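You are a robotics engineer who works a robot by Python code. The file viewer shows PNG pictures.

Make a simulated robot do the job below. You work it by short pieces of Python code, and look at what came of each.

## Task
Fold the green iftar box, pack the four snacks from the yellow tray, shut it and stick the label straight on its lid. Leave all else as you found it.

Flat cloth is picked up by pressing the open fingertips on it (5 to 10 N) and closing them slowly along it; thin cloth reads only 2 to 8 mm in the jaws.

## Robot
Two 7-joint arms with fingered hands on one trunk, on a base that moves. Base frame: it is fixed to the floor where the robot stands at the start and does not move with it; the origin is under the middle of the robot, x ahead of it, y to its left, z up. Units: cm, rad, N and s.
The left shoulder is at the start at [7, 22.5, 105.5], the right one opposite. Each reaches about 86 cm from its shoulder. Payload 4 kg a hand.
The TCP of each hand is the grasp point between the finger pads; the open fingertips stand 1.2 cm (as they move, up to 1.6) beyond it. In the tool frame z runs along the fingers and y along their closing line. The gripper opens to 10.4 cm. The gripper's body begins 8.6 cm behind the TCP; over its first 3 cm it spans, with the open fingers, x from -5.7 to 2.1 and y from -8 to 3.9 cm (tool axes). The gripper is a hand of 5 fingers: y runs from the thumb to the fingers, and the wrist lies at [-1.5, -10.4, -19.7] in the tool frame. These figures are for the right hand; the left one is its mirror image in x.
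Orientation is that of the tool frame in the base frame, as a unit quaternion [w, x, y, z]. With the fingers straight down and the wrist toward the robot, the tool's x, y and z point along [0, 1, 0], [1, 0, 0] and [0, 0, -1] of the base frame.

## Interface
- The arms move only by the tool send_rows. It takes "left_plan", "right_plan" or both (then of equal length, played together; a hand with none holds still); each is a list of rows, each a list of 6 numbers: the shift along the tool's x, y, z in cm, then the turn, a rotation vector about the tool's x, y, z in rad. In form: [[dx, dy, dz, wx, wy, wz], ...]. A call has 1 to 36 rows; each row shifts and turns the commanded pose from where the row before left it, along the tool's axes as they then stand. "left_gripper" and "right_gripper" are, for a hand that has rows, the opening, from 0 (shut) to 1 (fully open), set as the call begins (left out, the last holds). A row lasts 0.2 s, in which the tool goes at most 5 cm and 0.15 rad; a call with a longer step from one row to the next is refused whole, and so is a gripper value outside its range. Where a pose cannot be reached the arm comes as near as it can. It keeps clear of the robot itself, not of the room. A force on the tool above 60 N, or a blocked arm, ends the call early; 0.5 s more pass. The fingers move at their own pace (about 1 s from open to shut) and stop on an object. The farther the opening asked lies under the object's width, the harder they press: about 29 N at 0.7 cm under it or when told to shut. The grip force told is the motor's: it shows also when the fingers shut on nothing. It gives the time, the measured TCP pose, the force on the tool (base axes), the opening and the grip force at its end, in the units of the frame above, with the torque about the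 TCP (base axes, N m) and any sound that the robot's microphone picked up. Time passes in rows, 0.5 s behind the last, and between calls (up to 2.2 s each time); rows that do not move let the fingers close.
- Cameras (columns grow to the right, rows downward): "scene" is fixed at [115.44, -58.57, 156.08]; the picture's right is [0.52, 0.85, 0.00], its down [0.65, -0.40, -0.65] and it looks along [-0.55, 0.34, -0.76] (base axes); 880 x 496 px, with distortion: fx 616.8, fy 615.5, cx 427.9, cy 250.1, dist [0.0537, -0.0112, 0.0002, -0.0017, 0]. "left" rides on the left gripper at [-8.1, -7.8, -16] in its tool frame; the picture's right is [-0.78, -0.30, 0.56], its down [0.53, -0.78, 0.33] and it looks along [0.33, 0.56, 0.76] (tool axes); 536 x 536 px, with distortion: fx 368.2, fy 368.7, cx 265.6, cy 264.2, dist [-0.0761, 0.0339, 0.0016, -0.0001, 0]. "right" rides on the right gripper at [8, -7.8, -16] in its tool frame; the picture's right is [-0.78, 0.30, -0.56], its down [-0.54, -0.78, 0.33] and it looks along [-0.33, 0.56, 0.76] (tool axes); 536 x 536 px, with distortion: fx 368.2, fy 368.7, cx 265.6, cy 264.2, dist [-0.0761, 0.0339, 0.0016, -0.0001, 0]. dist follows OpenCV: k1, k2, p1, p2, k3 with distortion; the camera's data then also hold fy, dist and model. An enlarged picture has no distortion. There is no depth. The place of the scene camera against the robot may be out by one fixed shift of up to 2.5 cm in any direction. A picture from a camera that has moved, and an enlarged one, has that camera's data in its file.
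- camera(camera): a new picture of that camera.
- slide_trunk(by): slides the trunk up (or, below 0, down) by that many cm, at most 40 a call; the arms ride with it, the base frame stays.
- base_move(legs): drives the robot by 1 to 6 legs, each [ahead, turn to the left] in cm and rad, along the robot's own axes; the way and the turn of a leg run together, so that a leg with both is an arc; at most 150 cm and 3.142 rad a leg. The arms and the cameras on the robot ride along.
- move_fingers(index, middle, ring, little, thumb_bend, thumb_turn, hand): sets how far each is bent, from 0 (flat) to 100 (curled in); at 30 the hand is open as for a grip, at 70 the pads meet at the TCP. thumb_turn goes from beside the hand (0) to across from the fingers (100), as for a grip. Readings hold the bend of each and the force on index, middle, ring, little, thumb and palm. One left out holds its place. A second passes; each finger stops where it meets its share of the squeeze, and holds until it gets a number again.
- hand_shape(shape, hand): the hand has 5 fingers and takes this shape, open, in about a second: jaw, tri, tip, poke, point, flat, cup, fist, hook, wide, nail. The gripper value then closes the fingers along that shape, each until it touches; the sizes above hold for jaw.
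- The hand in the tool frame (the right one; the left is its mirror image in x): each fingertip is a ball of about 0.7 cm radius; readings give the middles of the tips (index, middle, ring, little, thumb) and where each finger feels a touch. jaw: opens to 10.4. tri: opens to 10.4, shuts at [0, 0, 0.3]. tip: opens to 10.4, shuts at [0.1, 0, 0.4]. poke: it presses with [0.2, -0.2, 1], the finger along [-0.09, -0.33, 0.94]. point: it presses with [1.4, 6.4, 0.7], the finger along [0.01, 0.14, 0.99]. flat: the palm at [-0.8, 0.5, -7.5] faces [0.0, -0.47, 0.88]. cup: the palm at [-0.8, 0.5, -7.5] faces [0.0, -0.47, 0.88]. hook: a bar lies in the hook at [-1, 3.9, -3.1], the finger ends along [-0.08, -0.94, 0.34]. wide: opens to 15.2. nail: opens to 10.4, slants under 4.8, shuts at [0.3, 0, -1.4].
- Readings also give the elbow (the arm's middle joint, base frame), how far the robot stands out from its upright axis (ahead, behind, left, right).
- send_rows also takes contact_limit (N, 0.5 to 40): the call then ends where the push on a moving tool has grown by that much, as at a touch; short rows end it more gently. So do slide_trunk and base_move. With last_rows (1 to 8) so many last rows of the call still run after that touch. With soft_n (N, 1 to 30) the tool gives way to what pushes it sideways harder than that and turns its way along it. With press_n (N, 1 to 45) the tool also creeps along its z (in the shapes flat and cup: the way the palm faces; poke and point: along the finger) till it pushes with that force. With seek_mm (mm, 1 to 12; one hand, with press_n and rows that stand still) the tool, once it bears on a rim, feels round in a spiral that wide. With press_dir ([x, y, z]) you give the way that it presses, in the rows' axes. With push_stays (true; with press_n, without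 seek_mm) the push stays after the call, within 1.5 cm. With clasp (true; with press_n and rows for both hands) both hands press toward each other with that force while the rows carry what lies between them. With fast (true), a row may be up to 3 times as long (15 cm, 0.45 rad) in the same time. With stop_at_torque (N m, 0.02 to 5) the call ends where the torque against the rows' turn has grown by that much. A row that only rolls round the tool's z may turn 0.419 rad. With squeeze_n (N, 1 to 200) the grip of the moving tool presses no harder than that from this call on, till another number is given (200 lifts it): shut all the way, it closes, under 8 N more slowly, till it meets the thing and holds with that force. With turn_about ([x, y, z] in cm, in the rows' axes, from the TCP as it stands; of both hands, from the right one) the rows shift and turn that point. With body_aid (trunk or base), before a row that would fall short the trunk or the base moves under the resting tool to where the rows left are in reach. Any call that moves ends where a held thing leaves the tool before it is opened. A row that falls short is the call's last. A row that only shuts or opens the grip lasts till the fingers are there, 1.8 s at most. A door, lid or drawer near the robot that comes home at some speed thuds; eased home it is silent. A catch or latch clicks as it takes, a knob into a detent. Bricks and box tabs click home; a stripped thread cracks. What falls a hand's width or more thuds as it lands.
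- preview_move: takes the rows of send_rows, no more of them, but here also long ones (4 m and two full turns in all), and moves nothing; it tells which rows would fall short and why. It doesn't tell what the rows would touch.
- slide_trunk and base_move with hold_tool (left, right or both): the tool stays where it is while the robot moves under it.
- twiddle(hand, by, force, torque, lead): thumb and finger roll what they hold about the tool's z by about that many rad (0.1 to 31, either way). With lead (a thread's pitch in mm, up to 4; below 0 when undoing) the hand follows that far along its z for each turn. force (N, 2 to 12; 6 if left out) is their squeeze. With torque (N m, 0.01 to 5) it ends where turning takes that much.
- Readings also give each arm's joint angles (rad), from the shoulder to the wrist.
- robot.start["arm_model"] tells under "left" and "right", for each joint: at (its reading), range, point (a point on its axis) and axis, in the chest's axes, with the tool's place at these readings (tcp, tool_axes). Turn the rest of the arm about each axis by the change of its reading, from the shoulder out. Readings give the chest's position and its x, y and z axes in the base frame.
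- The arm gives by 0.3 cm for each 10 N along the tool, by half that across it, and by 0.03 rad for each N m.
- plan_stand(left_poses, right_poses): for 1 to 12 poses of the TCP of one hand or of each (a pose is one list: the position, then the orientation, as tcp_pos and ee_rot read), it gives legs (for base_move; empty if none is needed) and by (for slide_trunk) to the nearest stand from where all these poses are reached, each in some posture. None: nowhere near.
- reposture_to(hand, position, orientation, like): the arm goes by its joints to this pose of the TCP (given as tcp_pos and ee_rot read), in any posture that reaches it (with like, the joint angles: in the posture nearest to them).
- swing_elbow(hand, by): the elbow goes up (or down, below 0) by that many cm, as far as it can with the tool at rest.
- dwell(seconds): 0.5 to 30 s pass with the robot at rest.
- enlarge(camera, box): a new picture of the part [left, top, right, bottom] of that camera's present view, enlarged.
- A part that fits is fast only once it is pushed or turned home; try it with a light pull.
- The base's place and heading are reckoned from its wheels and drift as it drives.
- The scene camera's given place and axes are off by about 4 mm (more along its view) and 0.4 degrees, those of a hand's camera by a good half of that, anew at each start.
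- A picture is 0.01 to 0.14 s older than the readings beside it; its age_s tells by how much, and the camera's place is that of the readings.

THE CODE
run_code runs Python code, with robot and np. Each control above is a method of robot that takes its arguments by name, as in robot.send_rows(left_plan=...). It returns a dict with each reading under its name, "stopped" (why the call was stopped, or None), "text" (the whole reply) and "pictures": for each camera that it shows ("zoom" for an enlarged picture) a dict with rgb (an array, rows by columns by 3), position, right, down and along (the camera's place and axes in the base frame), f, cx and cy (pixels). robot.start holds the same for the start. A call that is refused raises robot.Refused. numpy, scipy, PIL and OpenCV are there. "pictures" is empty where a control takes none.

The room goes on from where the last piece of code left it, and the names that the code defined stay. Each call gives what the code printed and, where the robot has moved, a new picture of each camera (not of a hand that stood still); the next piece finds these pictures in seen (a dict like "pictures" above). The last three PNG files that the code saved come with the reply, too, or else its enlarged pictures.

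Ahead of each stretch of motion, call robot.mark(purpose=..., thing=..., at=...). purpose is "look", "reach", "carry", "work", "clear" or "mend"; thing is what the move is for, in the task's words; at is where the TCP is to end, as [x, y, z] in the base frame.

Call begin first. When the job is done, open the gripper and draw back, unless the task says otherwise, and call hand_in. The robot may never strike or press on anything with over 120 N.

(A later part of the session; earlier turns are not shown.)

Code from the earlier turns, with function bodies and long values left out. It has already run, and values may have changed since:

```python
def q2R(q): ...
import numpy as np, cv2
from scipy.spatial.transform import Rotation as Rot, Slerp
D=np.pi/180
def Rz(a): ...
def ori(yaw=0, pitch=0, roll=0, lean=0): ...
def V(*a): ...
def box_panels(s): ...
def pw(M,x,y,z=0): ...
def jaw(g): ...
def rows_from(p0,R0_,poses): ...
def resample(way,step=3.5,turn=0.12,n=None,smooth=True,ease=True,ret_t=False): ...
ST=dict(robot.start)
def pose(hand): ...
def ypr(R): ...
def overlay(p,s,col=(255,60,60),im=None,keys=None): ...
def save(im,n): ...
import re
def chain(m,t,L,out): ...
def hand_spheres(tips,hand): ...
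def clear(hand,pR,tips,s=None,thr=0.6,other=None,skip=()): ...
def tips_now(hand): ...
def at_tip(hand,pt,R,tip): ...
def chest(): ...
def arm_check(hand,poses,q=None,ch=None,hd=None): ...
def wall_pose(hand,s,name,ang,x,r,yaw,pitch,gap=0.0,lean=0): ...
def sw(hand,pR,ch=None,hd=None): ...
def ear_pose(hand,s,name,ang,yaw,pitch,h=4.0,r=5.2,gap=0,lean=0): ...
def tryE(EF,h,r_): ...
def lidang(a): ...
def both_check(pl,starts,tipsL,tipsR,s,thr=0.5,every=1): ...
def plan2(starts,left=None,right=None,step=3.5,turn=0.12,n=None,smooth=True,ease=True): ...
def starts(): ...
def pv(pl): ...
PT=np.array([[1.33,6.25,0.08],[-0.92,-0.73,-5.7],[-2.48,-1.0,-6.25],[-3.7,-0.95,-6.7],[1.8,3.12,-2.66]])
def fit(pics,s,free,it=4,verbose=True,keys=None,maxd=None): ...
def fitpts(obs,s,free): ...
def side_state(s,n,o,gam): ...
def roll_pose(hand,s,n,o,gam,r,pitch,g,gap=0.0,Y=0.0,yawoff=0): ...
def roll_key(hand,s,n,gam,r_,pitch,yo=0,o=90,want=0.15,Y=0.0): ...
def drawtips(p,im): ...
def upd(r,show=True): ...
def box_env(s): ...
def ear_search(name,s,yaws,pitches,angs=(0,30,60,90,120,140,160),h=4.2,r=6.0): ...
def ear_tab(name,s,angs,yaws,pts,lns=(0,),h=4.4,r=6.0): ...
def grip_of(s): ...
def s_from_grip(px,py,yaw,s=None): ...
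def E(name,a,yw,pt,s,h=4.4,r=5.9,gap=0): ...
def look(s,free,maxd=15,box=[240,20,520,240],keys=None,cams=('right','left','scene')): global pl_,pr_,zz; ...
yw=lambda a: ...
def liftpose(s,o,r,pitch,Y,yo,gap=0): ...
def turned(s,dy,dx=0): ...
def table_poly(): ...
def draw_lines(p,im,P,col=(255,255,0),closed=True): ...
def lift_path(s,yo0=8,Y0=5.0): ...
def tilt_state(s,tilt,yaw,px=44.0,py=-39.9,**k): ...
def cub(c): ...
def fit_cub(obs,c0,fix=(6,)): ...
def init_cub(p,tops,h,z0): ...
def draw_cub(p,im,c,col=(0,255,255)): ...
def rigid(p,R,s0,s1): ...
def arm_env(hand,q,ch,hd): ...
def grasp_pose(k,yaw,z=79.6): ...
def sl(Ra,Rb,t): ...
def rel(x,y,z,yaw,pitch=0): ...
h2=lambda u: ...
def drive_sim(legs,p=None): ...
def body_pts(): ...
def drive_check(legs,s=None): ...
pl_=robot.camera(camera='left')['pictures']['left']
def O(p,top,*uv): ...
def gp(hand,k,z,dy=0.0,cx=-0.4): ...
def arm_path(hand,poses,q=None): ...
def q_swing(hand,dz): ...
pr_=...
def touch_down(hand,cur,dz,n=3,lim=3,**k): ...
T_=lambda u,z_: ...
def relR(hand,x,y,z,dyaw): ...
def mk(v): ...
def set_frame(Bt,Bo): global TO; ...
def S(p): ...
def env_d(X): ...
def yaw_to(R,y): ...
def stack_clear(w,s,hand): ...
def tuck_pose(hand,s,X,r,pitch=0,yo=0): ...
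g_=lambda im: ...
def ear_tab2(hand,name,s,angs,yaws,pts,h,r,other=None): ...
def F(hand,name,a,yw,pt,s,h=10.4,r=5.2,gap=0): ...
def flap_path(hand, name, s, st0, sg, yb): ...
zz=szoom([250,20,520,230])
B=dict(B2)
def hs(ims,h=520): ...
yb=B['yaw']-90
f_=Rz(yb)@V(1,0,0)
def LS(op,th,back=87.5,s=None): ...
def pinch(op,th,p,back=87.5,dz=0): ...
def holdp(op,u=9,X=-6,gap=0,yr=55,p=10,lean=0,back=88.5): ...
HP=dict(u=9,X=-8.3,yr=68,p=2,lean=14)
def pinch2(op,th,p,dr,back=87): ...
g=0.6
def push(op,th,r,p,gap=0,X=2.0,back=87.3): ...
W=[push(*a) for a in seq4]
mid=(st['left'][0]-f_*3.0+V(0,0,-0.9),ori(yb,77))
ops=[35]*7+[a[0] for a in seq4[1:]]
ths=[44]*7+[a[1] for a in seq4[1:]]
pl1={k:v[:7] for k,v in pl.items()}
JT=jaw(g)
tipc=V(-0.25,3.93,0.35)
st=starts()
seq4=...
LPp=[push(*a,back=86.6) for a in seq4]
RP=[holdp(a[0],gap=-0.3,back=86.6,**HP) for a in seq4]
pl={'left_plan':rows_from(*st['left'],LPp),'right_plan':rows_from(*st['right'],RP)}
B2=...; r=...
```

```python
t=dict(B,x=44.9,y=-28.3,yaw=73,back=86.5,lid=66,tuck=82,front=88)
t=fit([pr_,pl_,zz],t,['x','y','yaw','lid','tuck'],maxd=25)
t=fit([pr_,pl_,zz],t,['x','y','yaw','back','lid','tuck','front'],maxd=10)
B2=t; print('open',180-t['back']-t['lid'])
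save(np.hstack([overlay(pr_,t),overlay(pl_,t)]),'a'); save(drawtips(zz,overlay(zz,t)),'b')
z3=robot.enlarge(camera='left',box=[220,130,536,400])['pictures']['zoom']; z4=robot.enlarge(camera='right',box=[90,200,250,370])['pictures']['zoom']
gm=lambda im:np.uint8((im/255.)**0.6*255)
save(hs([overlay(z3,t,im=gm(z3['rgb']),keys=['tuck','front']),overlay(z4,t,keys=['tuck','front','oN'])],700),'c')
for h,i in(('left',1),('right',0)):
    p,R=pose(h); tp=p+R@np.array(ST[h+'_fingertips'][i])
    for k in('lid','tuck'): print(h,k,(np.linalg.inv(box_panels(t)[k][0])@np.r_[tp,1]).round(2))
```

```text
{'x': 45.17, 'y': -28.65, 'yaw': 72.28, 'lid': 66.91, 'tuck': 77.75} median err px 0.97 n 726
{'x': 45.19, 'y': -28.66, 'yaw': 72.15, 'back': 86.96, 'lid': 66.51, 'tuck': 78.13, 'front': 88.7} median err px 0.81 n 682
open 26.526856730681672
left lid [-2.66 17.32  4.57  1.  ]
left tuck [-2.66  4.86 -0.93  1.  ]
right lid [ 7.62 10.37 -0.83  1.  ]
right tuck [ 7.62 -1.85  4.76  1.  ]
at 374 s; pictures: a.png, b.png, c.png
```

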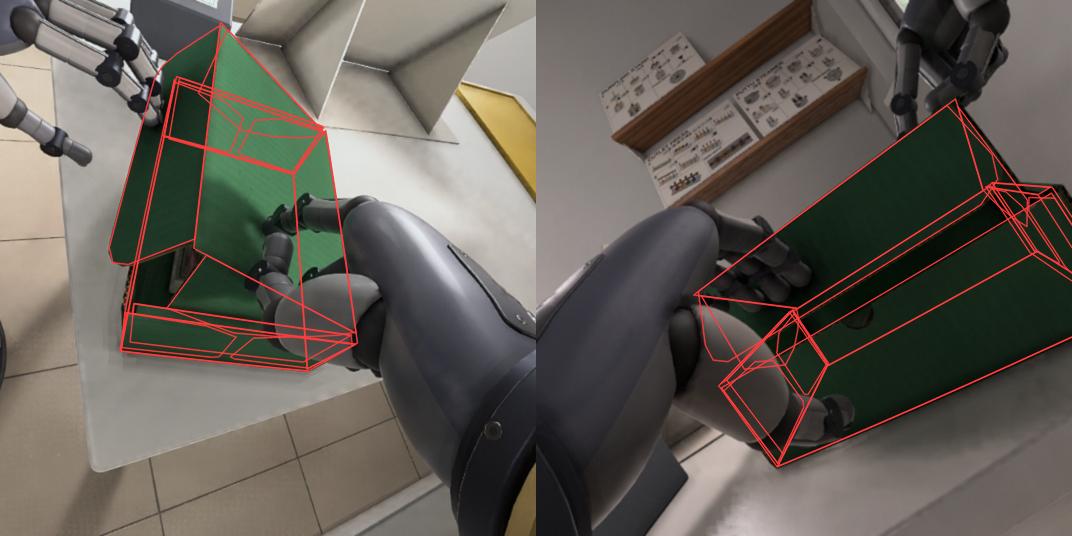

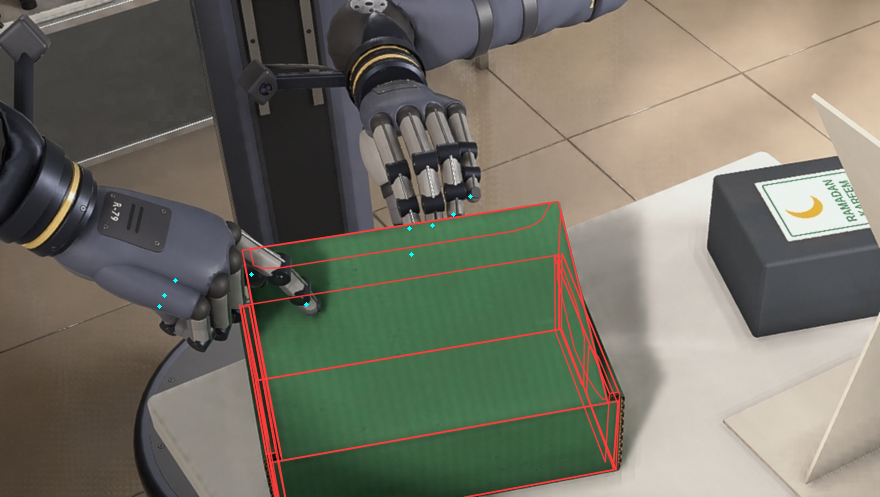

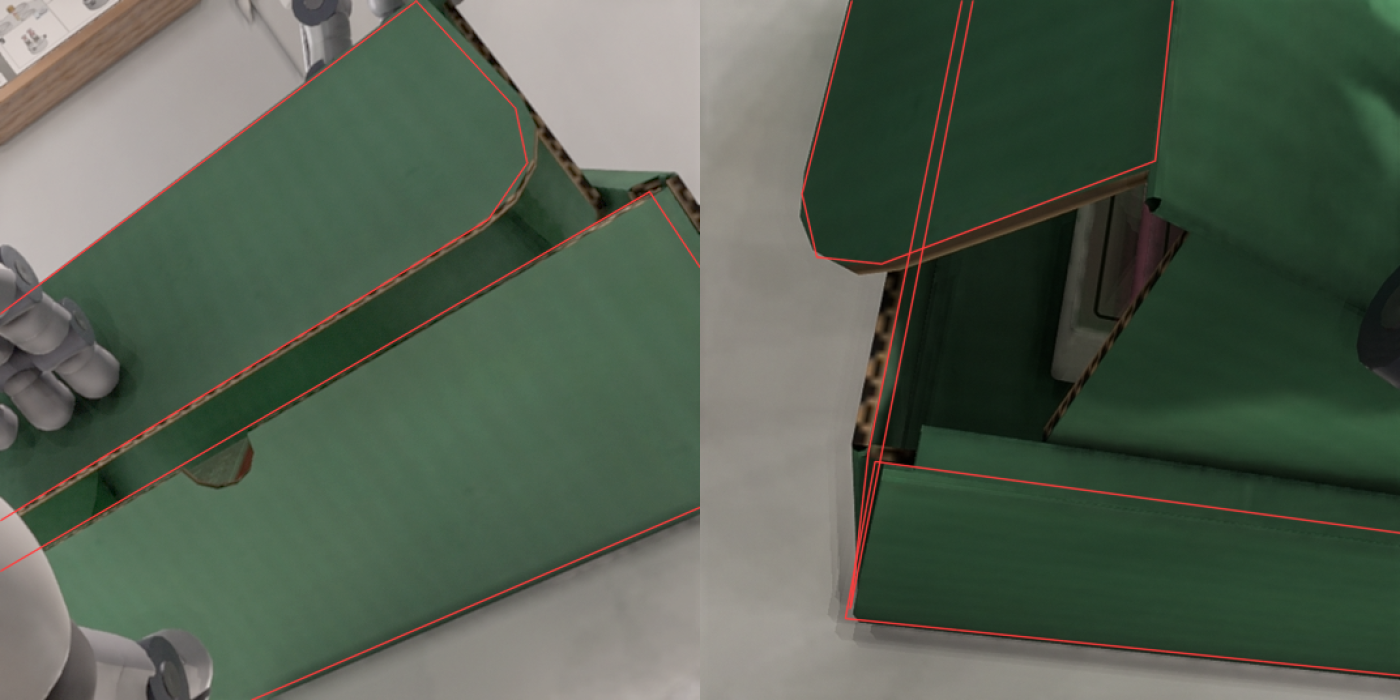

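```python
B=dict(B2); B['front']=86; yb=B['yaw']-90; f_=Rz(yb)@V(1,0,0); l_=Rz(yb)@V(0,1,0)
st=starts(); print(ypr(st['right'][1]),yb)
res=[]
for X in(-2,0.5):
    for yr in (60,72,85):
        for p in (-8,0,8):
            for lean in (0,14,25):
                w=holdp(30,2.0,X,0,yr,p,lean,back=87); c=clear('right',w,PT,LS(30,90,87),5,('left',pose('left'),JT))
                c={k:v for k,v in c.items() if not k.startswith('index')}
                m=min(c.values()) if c else 5
                if m>=0.6:
                    a=arm_path('right',[st['right'],w])[0][-1]
                    res.append((m,X,yr,p,lean,float(a[0]),a[4].tolist(),sw('right',w),list(c)[0]))
for r_ in sorted(res,reverse=True)[:40]: print(r_)
```

```text
[54.47  2.36 13.15] -17.849904807309443
(3.0, 0.5, 85, -8, 25, 3.9, [22.0, -42.0, 114.0], 70.0, 'thumb_tip/lid')
(3.0, -2, 85, -8, 25, 3.7, [22.0, -43.0, 114.0], 69.6, 'thumb_tip/lid')
(2.8, 0.5, 85, -8, 14, 1.2, [22.0, -42.0, 114.0], 66.0, 'thumb_tip/lid')
(2.8, -2, 85, -8, 14, 1.0, [22.0, -43.0, 114.0], 65.6, 'thumb_tip/lid')
(2.6, 0.5, 72, -8, 25, 1.4, [22.0, -43.0, 113.0], 66.2, 'thumb/lid')
(2.6, -2, 72, -8, 25, 1.2, [21.0, -44.0, 113.0], 65.9, 'thumb/lid')
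(2.5, 0.5, 85, 0, 25, 3.2, [21.0, -43.0, 113.0], 68.9, 'thumb/lid')
(2.5, -2, 85, 0, 25, 3.0, [21.0, -45.0, 113.0], 68.6, 'thumb/lid')
(2.4, 0.5, 85, -8, 0, 0.0, [19.0, -50.0, 110.0], 60.8, 'thumb_tip/lid')
(2.4, 0.5, 72, -8, 14, 0.0, [20.0, -48.0, 110.0], 62.5, 'thumb/lid')
(2.4, -2, 85, -8, 0, 0.0, [18.0, -51.0, 110.0], 60.4, 'thumb_tip/lid')
(2.4, -2, 72, -8, 14, 0.0, [19.0, -50.0, 110.0], 62.1, 'thumb/lid')
(2.2, 0.5, 85, 0, 14, 0.8, [22.0, -43.0, 113.0], 65.2, 'thumb/lid')
(2.2, -2, 85, 0, 14, 0.6, [21.0, -44.0, 113.0], 65.0, 'thumb/lid')
(2.1, 0.5, 60, -8, 25, 0.0, [19.0, -49.0, 109.0], 62.6, 'thumb/lid')
(2.1, -2, 60, -8, 25, 0.0, [18.0, -50.0, 109.0], 62.3, 'thumb/lid')
(1.9, 0.5, 72, 0, 25, 0.4, [21.0, -44.0, 112.0], 64.7, 'thumb/lid')
(1.9, 0.5, 72, -8, 0, 0.0, [17.0, -53.0, 109.0], 57.8, 'thumb/lid')
(1.9, 0.5, 60, -8, 14, 0.0, [17.0, -52.0, 108.0], 59.2, 'thumb/lid')
(1.9, -2, 72, 0, 25, 0.2, [21.0, -45.0, 112.0], 64.5, 'thumb/lid')
(1.9, -2, 72, -8, 0, 0.0, [16.0, -54.0, 109.0], 57.3, 'thumb/lid')
(1.9, -2, 60, -8, 14, 0.0, [16.0, -54.0, 108.0], 58.9, 'thumb/lid')
(1.8, 0.5, 85, 0, 0, 0.0, [17.0, -51.0, 108.0], 60.5, 'thumb/lid')
(1.8, -2, 85, 0, 0, 0.0, [16.0, -53.0, 108.0], 60.2, 'thumb/lid')
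(1.7, 0.5, 85, 8, 25, 2.6, [21.0, -44.0, 111.0], 68.0, 'thumb/lid')
(1.7, -2, 85, 8, 25, 2.5, [21.0, -46.0, 111.0], 67.8, 'thumb/lid')
(1.6, 0.5, 72, 0, 14, 0.0, [17.0, -51.0, 108.0], 61.2, 'thumb/lid')
(1.6, -2, 72, 0, 14, 0.0, [17.0, -52.0, 108.0], 61.0, 'thumb/lid')
(1.5, 0.5, 85, 8, 14, 0.4, [21.0, -44.0, 112.0], 64.8, 'thumb/lid')
(1.5, 0.5, 60, -8, 0, 0.0, [15.0, -54.0, 108.0], 55.1, 'thumb/lid')
(1.5, -2, 85, 8, 14, 0.3, [21.0, -45.0, 112.0], 64.6, 'thumb/lid')
(1.5, -2, 60, -8, 0, 0.0, [14.0, -56.0, 108.0], 54.6, 'thumb/lid')
(1.3, 0.5, 60, 0, 25, 0.0, [16.0, -52.0, 107.0], 60.7, 'thumb/lid')
(1.3, -2, 60, 0, 25, 0.0, [15.0, -53.0, 106.0], 60.5, 'thumb/lid')
(1.2, 0.5, 72, 0, 0, 0.0, [15.0, -54.0, 107.0], 56.8, 'thumb/lid')
(1.2, -2, 72, 0, 0, 0.0, [14.0, -56.0, 107.0], 56.5, 'thumb/lid')
(1.1, 0.5, 85, 8, 0, 0.0, [16.0, -52.0, 107.0], 60.6, 'thumb/lid')
(1.1, 0.5, 72, 8, 25, 0.0, [18.0, -48.0, 108.0], 63.4, 'thumb/lid')
(1.1, 0.5, 60, 0, 14, 0.0, [14.0, -54.0, 106.0], 57.6, 'thumb/lid')
(1.1, -2, 85, 8, 0, 0.0, [15.0, -53.0, 106.0], 60.4, 'thumb/lid')
at 374 s; pictures: scene
```

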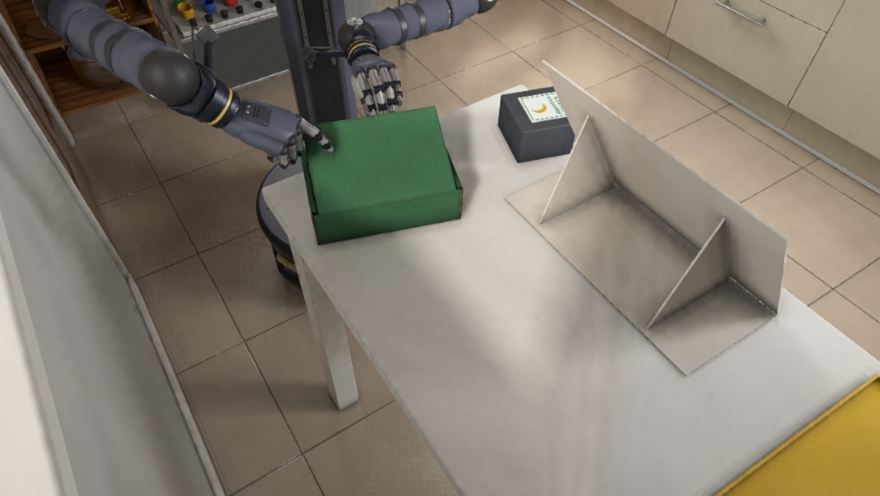

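```python
HP2=dict(u=2.0,X=0.5,yr=72,p=0,lean=6)
op0=26.5
Hn=holdp(op0,gap=-0.33,back=87,**HP2)
n_=-box_panels(LS(op0,78,87))['lid'][0][:3,2]
RP=resample([st['right'],((st['right'][0]*0.75+Hn[0]*0.25)+n_*1.0,st['right'][1]),((st['right'][0]*0.15+Hn[0]*0.85)+n_*1.3,Hn[1]),(Hn[0]+n_*0.6,Hn[1])],n=6)+[(Hn[0]+n_*0.25,Hn[1]),Hn]
for w in RP: print(w[0].round(1),clear('right',w,PT,LS(op0,78,87),1.2,('left',pose('left'),JT)))
pl={'right_plan':rows_from(*st['right'],RP)}
if pv(pl):
    robot.mark(purpose='mend',thing='green iftar box (pin it so that it cannot slide)',at=[float(v) for v in Hn[0]])
    r=robot.send_rows(**pl); upd(r); print(ST['left_force'],ST['left_finger forces'])
    B2=look(B,['x','y','yaw','back','lid','tuck'],12,[250,40,520,260]); print('open',180-B2['back']-B2['lid'])
    for h,i in(('left',1),('right',0)):
        p,R=pose(h); tp=p+R@np.array(ST[h+'_fingertips'][i]); k='tuck' if h=='left' else 'lid'
        print(h,k,(np.linalg.inv(box_panels(B2)[k][0])@np.r_[tp,1]).round(2))
```

```text
[ 40.7 -41.2  90.1] {'index_tip/lid': 0.2, 'index/lid': 0.9}
[ 42.9 -40.2  90.1] {'index_tip/lid': 0.9}
[ 44.9 -39.1  89.6] {'index_tip/lid': 1.1}
[ 47.  -37.9  89. ] {'index_tip/lid': 1.1}
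[ 48.8 -36.7  88.1] {'index_tip/lid': 0.8}
[ 49.4 -36.2  87.3] {'index_tip/lid': 0.3, 'index/lid': 1.0}
[ 49.3 -36.1  87. ] {'index_tip/lid': -0.1, 'index/lid': 0.6}
[ 49.2 -36.1  86.7] {'index_tip/lid': -0.3, 'index/lid': 0.4}
preview: every row is in reach
t 376.1 stopped: None
  right [49.35, -35.99, 86.83] ypl [54.1  0.5  6.3] F [0.2, -0.5, 1.2] w 9.59 ff [0.8, 0.0, 0.1, 0.1, 0.0, 0.0] elb [15.75, -53.18, 106.69] q [1.094, 0.337, -1.03, 0.958, 1.515, -1.161, -0.756]
  >> left_touch: [[-0.96, 4.12, 1.25], [0.75, 3.96, 1.19], -, -, -] | right_touch: [[1.57, 6.2, 0.49], -, -, -, -]
[-1.7, -0.5, 1.4] [1.9, 0.4, 0.0, 0.0, 0.0, 0.0]
{'x': 45.33, 'y': -28.66, 'yaw': 72.02, 'back': 87.34, 'lid': 65.86, 'tuck': 78.0} median err px 0.78 n 614
open 26.79832664858324
left tuck [-2.59  4.94 -1.01  1.  ]
right lid [-0.71  2.09 -0.81  1.  ]
at 376 s; pictures: scene, right, a.png, b.png
```

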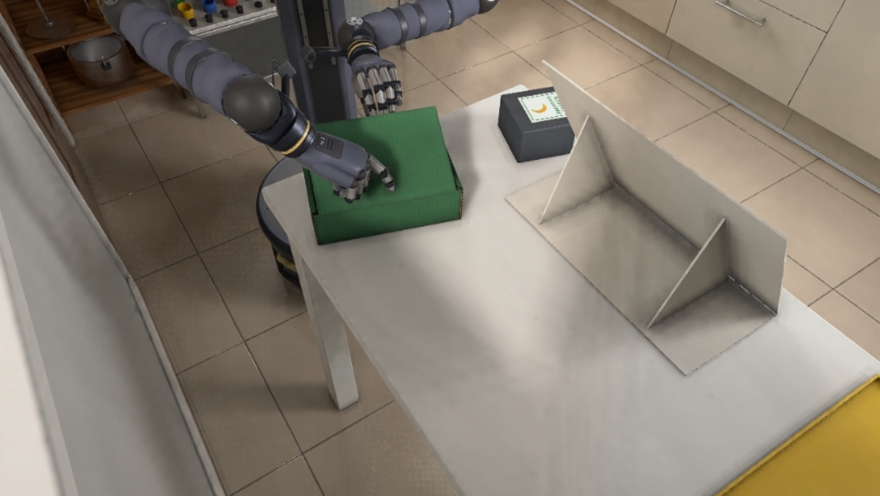

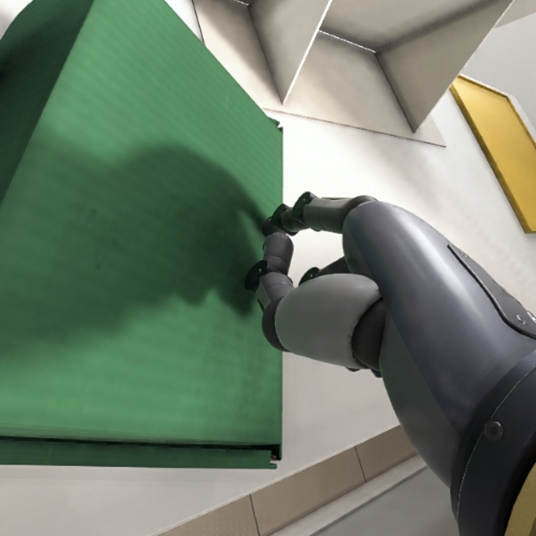

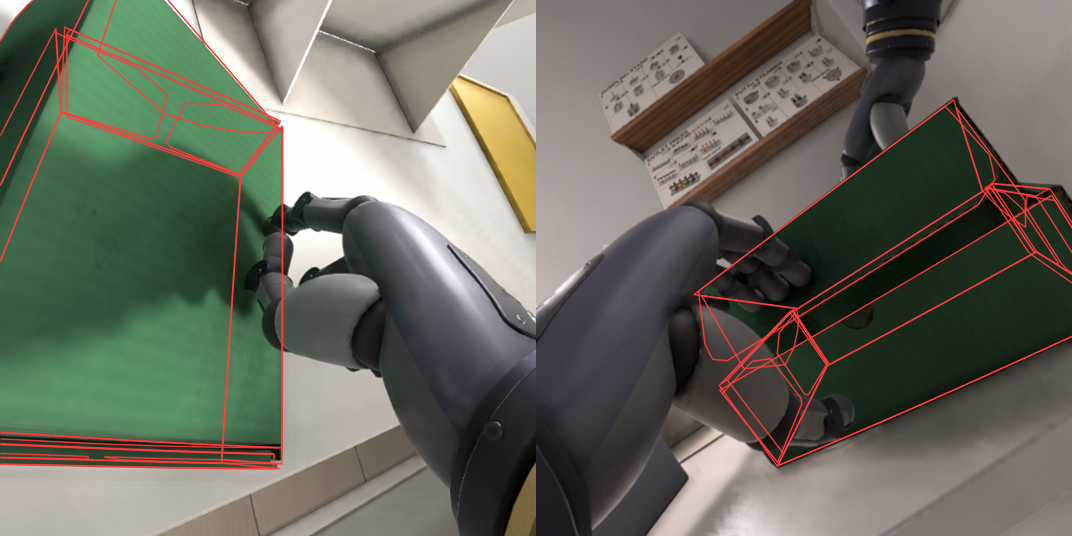

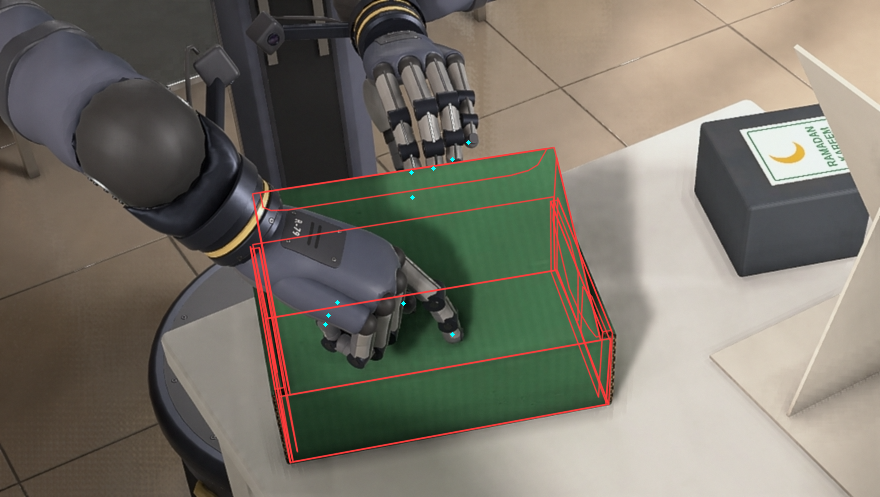

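```python
B.update({k:B2[k] for k in('x','y','yaw')}); yb=B['yaw']-90; f_=Rz(yb)@V(1,0,0); l_=Rz(yb)@V(0,1,0)
st=starts()
def tipat(op,th,r,n=1.0,X=1.7): return pw(box_panels(LS(op,th,87.3))['tuck'][0],-X,r,-n)
tipL=V(0.2,3.8,0.38)
T0=tipat(26.8,78,4.94); C0=st['left'][0]+st['left'][1]@tipL; p0=ypr(st['left'][1])[1]; print(T0,C0,p0)
def pushr(op,th,r,p,ex,dy=0):
    R=Rz(dy)@Rot.from_rotvec(-l_*(p-p0)*D).as_matrix()@st['left'][1]
    return (C0+tipat(op,th,r,1.0-ex)-T0-R@tipL,R)
Rp_=(st['right'][0]-n_*0.35,st['right'][1])
seq5=[(27.3,82,4.9,54,0.03,-1),(28,87,4.85,56,0.07,-2),(28.8,93,4.8,58,0.12,-3)]
LPp=[st['left']]*2+[pushr(*a) for a in seq5]; RP=[((st['right'][0]+Rp_[0])/2,Rp_[1])]+[Rp_]*4
pl={'left_plan':rows_from(*st['left'],LPp),'right_plan':rows_from(*st['right'],RP)}
print(np.array(pl['left_plan']).round(2))
def rep():
    global B2
    print('L',ST['left_force'],ST['left_finger forces'],'R',ST['right_force'],ST['right_finger forces']); print('open',180-B2['back']-B2['lid'])
    for h,i in(('left',1),('right',0)):
        p,R=pose(h); tp=p+R@np.array(ST[h+'_fingertips'][i]); k='tuck' if h=='left' else 'lid'
        print(h,k,(np.linalg.inv(box_panels(B2)[k][0])@np.r_[tp,1]).round(2))
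if pv(pl):
    robot.mark(purpose='work',thing='front flap of the lid of the green iftar box (curl it under)',at=[float(v) for v in LPp[-1][0]])
    r=robot.send_rows(**pl); upd(r)
    B2=look(LS(28.8,92,87.3),['x','y','yaw','back','lid','tuck'],15,[250,40,520,260]); rep()
```

```text
[ 36.94 -24.15  89.16] [ 36.99 -24.    89.02] 52.67844789349057
[[ 0.    0.    0.    0.    0.    0.  ]
 [ 0.    0.    0.    0.    0.    0.  ]
 [ 0.03  0.1   0.39 -0.02 -0.02  0.01]
 [ 0.03  0.17  0.51 -0.03 -0.02  0.01]
 [ 0.03  0.22  0.6  -0.03 -0.02  0.01]]
preview: every row is in reach
Traceback (most recent call last):
  File "code197", line 22, in <module>
    r=robot.send_rows(**pl); upd(r)
                             ~~~^^^
  File "code80", line 9, in upd
    return _upd(r,show)
  File "code11", line 9, in upd
    if show: rep(r)
             ~~~^^^
TypeError: rep() takes 0 positional arguments but 1 was given
at 378 s; pictures: scene, right, left
```

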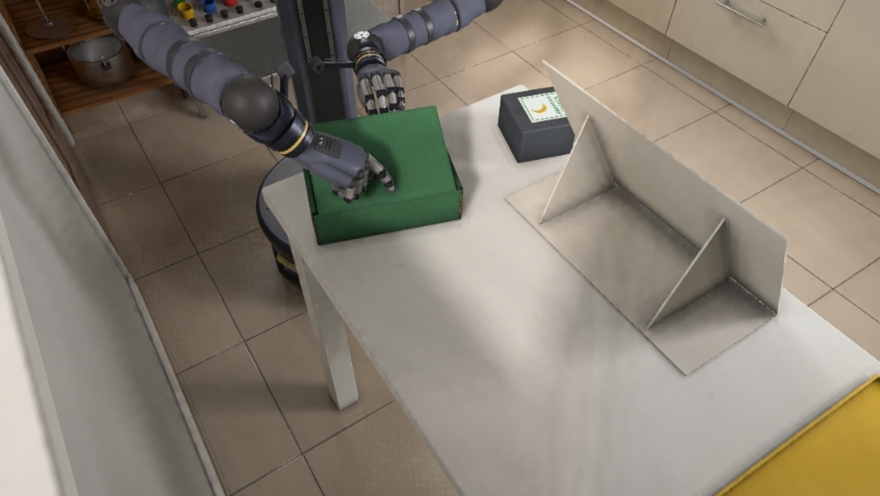

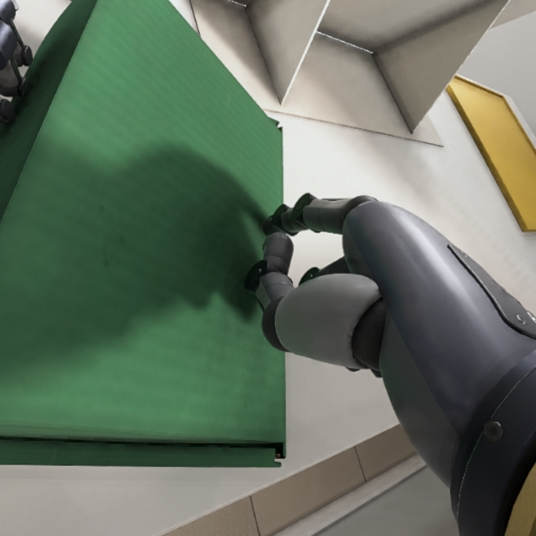

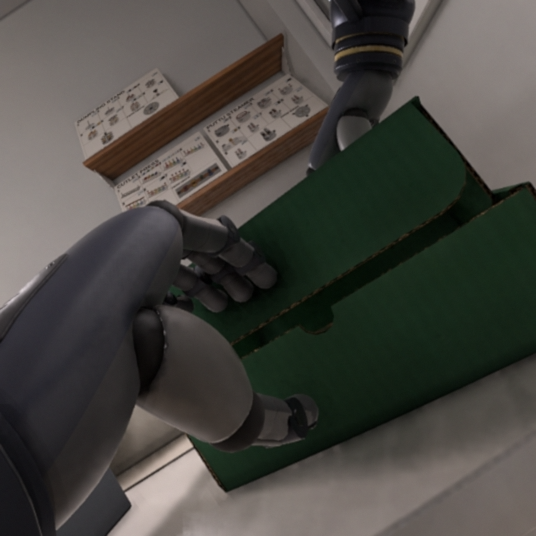

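```python
lidrep=rep
def rep(r):
    print('t',r.get('t'),'stopped:',r.get('stopped'))
    for h in('left','right'):
        if h+'_tcp_pos' in r: print(' ',h,r[h+'_tcp_pos'],'ypl',ypr(q2R(r[h+'_ee_rot'])).round(1),'F',r.get(h+'_force'),'w',r.get(h+'_gripper_width'),'ff',r.get(h+'_finger forces'),'elb',r.get(h+'_elbow'),'touch',r.get(h+'_touch'))
    for l in r.get('text','').split('\n'):
        if re.search('out of reach|short|left the|leaves|slip|still pressing|mean force',l): print('  >>',l[:300])
upd(r)
B2=look(LS(28.8,90,87.3),['x','y','yaw','back','lid','tuck'],15,[250,40,520,260]); lidrep()
z3=robot.enlarge(camera='left',box=[220,130,536,400])['pictures']['zoom']
save(overlay(z3,B2,im=gm(z3['rgb']),keys=['tuck','front']),'c')
```

```text
t 377.6 stopped: None
  left [35.65, -23.78, 85.92] ypl [-18.7  58.   -0.3] F [-3.8, 2.6, 0.2] w 6.3 ff [2.4, 1.6, 0.0, 0.0, 0.1, 0.0] elb [12.31, 15.33, 90.86] touch [[-0.97, 3.94, 1.17], [1.08, 3.66, 1.17], None, None, None]
  right [49.28, -35.97, 86.71] ypl [53.6  0.9  6.3] F [2.4, -1.1, 4.0] w 0.0 ff [4.2, 0.0, 0.0, 0.0, 0.1, 0.0] elb [15.38, -53.08, 106.38] touch [[1.7, 6.6, 0.49], None, None, None, None]
{'x': 45.36, 'y': -28.58, 'yaw': 72.11, 'back': 87.43, 'lid': 64.88, 'tuck': 91.25} median err px 0.8 n 651
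L [-3.8, 2.6, 0.2] [2.4, 1.6, 0.0, 0.0, 0.1, 0.0] R [2.4, -1.1, 4.0] [4.2, 0.0, 0.0, 0.0, 0.1, 0.0]
open 27.693638179446353
left tuck [-2.71  4.65 -1.02  1.  ]
right lid [-0.6   1.97 -0.7   1.  ]
at 378 s; pictures: a.png, b.png, c.png
```

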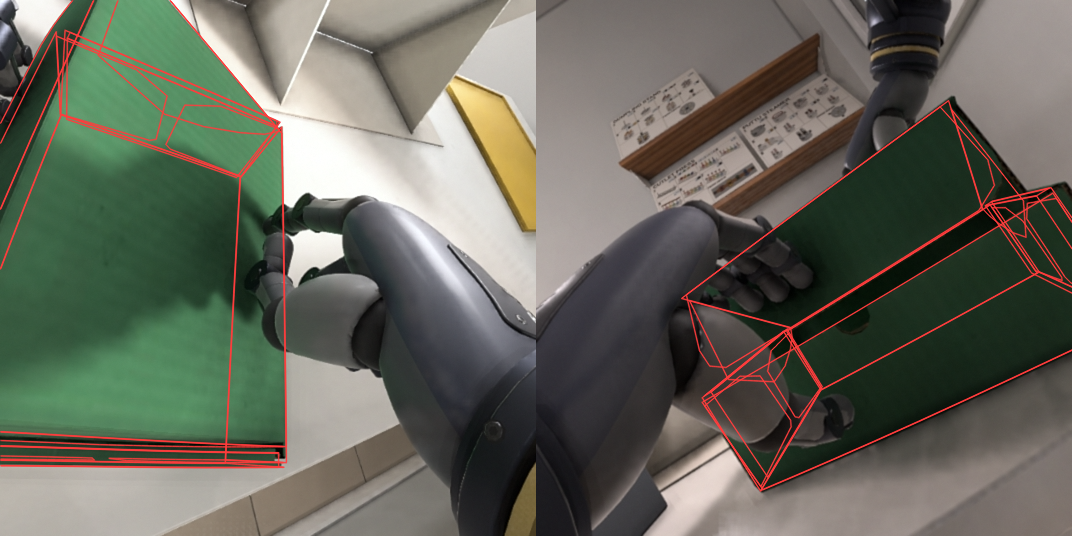

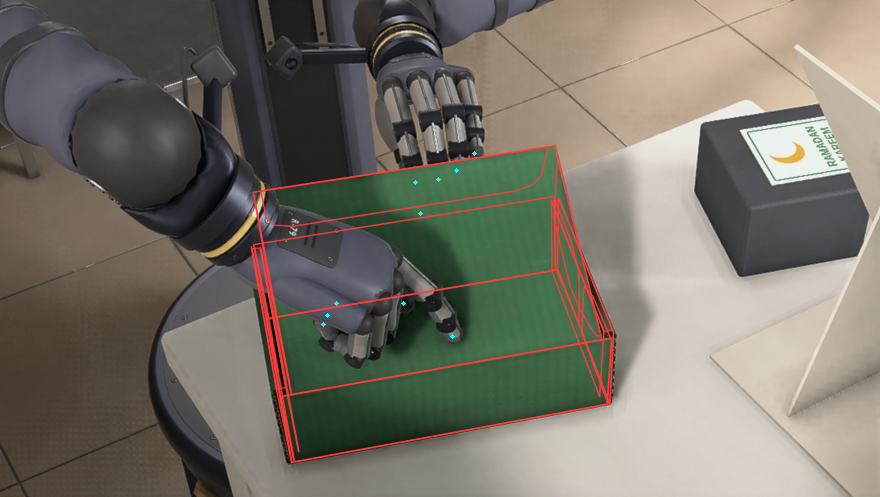

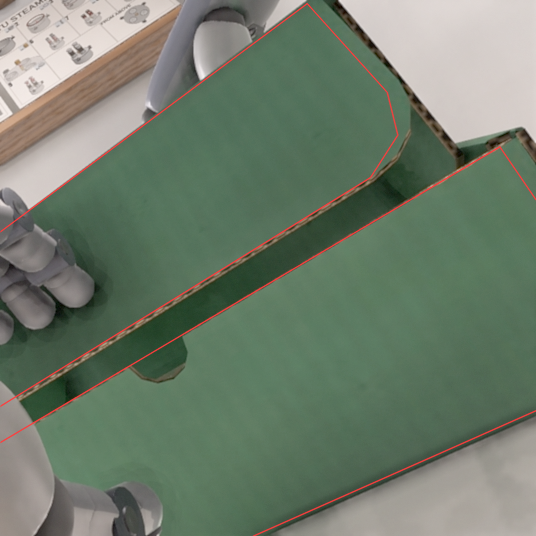

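```python
B.update({k:B2[k] for k in('x','y','yaw')})
st=starts()
T0=tipat(27.7,91.2,4.65); C0=st['left'][0]+st['left'][1]@tipL; p0=ypr(st['left'][1])[1]
seq5=[(27.5,95.5,4.65,58.5,0.03,0),(27,100,4.6,59,0.06,0),(26.3,104.5,4.6,59,0.08,0)]
LPp=[pushr(*a) for a in seq5]
RP=[(st['right'][0]-n_*d,st['right'][1]) for d in(0.08,0.13,0.17)]
pl={'left_plan':rows_from(*st['left'],LPp),'right_plan':rows_from(*st['right'],RP)}
print(np.array(pl['left_plan']).round(2)); print(clear('left',LPp[-1],JT,LS(26.3,104.5,87.3),2.0,skip=('tuck',)))
if pv(pl):
    robot.mark(purpose='work',thing='front flap of the lid of the green iftar box (curl it under)',at=[float(v) for v in LPp[-1][0]])
    r=robot.send_rows(**pl); upd(r)
    B2=look(LS(26.3,104,87.3),['x','y','yaw','back','lid','tuck'],15,[250,40,520,260]); lidrep()
    z3=robot.enlarge(camera='left',box=[220,130,536,400])['pictures']['zoom']
    save(overlay(z3,B2,im=gm(z3['rgb']),keys=['tuck','front']),'c')
```

```text
[[ 0.   -0.08  0.48 -0.02 -0.    0.  ]
 [ 0.   -0.08  0.47 -0.01 -0.    0.  ]
 [ 0.   -0.14  0.46  0.    0.    0.  ]]
{'index_tip/front': 1.9, 'middle_tip/front': 1.9}
preview: every row is in reach
t 378.7 stopped: None
  left [36.53, -24.18, 84.8] ypl [-18.8  59.5  -0.3] F [-3.2, 1.8, 0.9] w 6.31 ff [4.1, 0.9, 0.0, 0.1, 0.0, 0.1] elb [12.8, 15.0, 91.01] touch [[-1.07, 4.17, 1.11], [0.74, 3.71, 1.21], None, None, None]
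  right [49.1, -36.11, 86.69] ypl [53.6  1.1  6.3] F [3.0, -0.6, 4.5] w 0.0 ff [5.8, 0.1, 0.0, 0.0, 0.0, 0.0] elb [15.17, -53.24, 106.53] touch [[1.72, 6.48, 0.54], None, None, None, None]
{'x': 45.36, 'y': -28.66, 'yaw': 72.11, 'back': 87.09, 'lid': 67.93, 'tuck': 104.0} median err px 1.05 n 651
L [-3.2, 1.8, 0.9] [4.1, 0.9, 0.0, 0.1, 0.0, 0.1] R [3.0, -0.6, 4.5] [5.8, 0.1, 0.0, 0.0, 0.0, 0.0]
open 24.97315718236341
left tuck [-2.64  4.31 -0.94  1.  ]
right lid [-0.49  2.15 -0.66  1.  ]
at 379 s; pictures: scene, left, a.png, b.png, c.png
```

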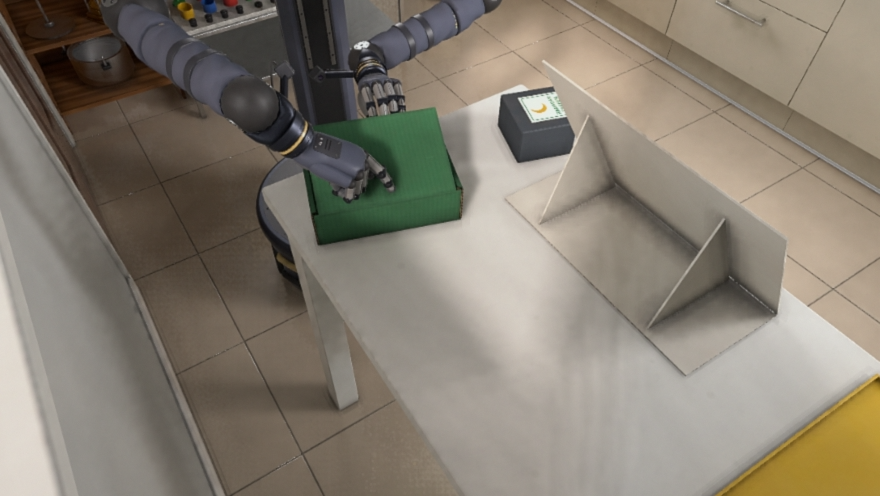

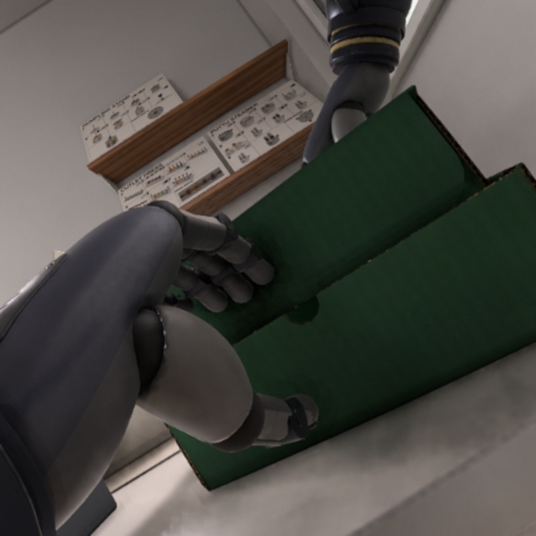

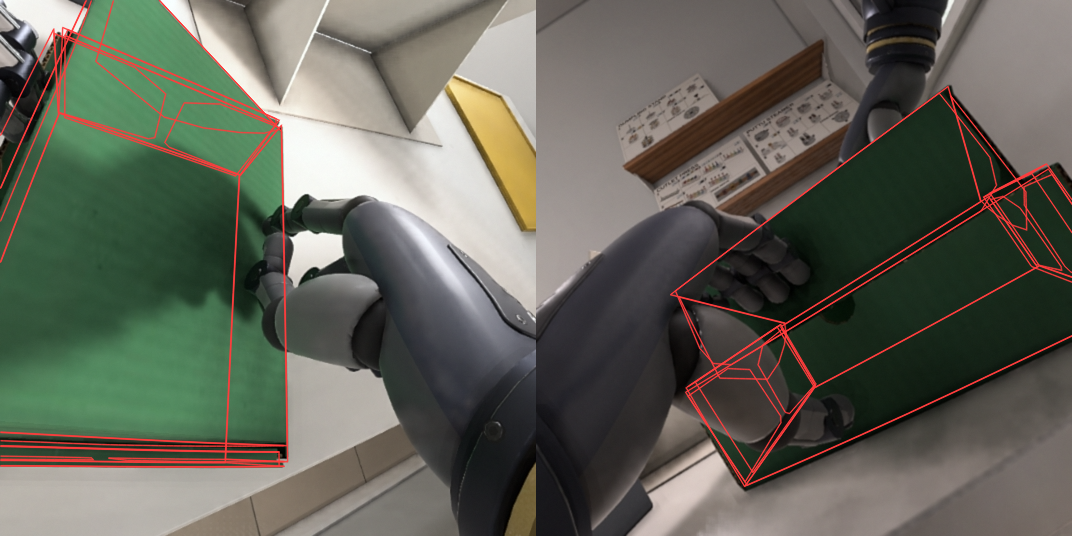

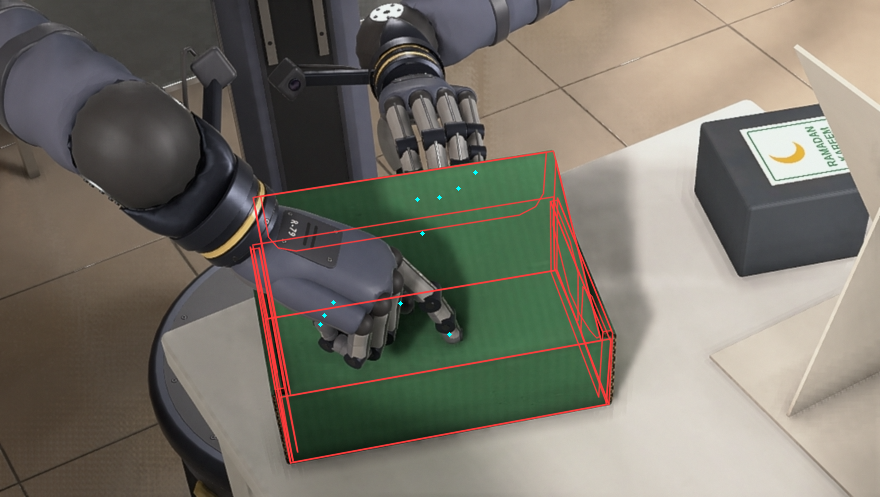

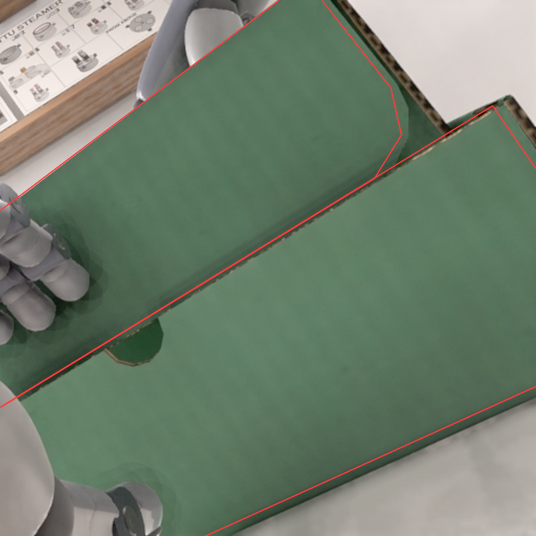

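```python
B.update({k:B2[k] for k in('x','y','yaw')})
st=starts()
T0=tipat(25,104,4.31); C0=st['left'][0]+st['left'][1]@tipL; p0=ypr(st['left'][1])[1]
seq5=[(23,103.5,4.2,p0,0.0,0),(21,102.5,4.0,p0,0.0,0),(18.5,101,3.6,p0,0.0,0)]
LPp=[pushr(*a) for a in seq5]
RP=[(st['right'][0]-n_*d,st['right'][1]) for d in(0.12,0.24,0.36)]
pl={'left_plan':rows_from(*st['left'],LPp),'right_plan':rows_from(*st['right'],RP)}
print(np.array(pl['left_plan']).round(2)); print(clear('left',LPp[-1],JT,LS(18.5,101,87.3),2.0,skip=('tuck',)))
if pv(pl):
    robot.mark(purpose='work',thing='lid of the green iftar box (tuck its flap behind the front wall)',at=[float(v) for v in LPp[-1][0]])
    r=robot.send_rows(**pl); upd(r)
    B2=look(LS(18.5,101,87.3),['x','y','yaw','back','lid'],15,[250,40,520,260]); lidrep()
    z3=robot.enlarge(camera='left',box=[220,100,536,400])['pictures']['zoom']
    save(overlay(z3,B2,im=gm(z3['rgb']),keys=['front']),'c')
```

```text
[[ 0.   -0.42  0.14  0.    0.    0.  ]
 [ 0.   -0.34  0.08  0.    0.    0.  ]
 [ 0.   -0.28  0.04  0.    0.    0.  ]]
{'index_tip/front': 0.8, 'middle_tip/front': 0.8, 'ring_tip/front': 0.9, 'index/front': 1.2, 'middle/lid': 1.4, 'ring/front': 1.5, 'middle/front': 1.5, 'thumb_tip/table': 1.6, 'thumb/table': 1.7, 'little_tip/front': 1.7, 'ring/lid': 1.7, 'index/lid': 2.0}
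preview: every row is in reach
t 379.9 stopped: None
  left [36.49, -23.98, 83.84] ypl [-18.8  59.5  -0.3] F [-3.7, 0.2, 0.5] w 6.29 ff [2.8, 0.7, 0.0, 0.1, 0.0, 0.0] elb [12.43, 14.72, 90.63] touch [[-0.94, 4.01, 1.21], [0.94, 3.87, 1.18], None, None, None]
  right [49.06, -36.08, 86.36] ypl [53.5  1.5  6.4] F [3.6, -1.6, 5.7] w 9.59 ff [7.4, 0.0, 0.0, 0.0, 0.0, 0.0] elb [14.98, -53.28, 106.04] touch [[1.82, 6.62, 0.51], None, None, None, None]
{'x': 45.35, 'y': -28.72, 'yaw': 72.02, 'back': 87.92, 'lid': 71.91} median err px 1.22 n 647
L [-3.7, 0.2, 0.5] [2.8, 0.7, 0.0, 0.1, 0.0, 0.0] R [3.6, -1.6, 5.7] [7.4, 0.0, 0.0, 0.0, 0.0, 0.0]
open 20.161896561088483
left tuck [-2.88  3.92 -0.64  1.  ]
right lid [-0.53  2.   -0.68  1.  ]
at 380 s; pictures: scene, right, left, a.png, b.png, c.png
```

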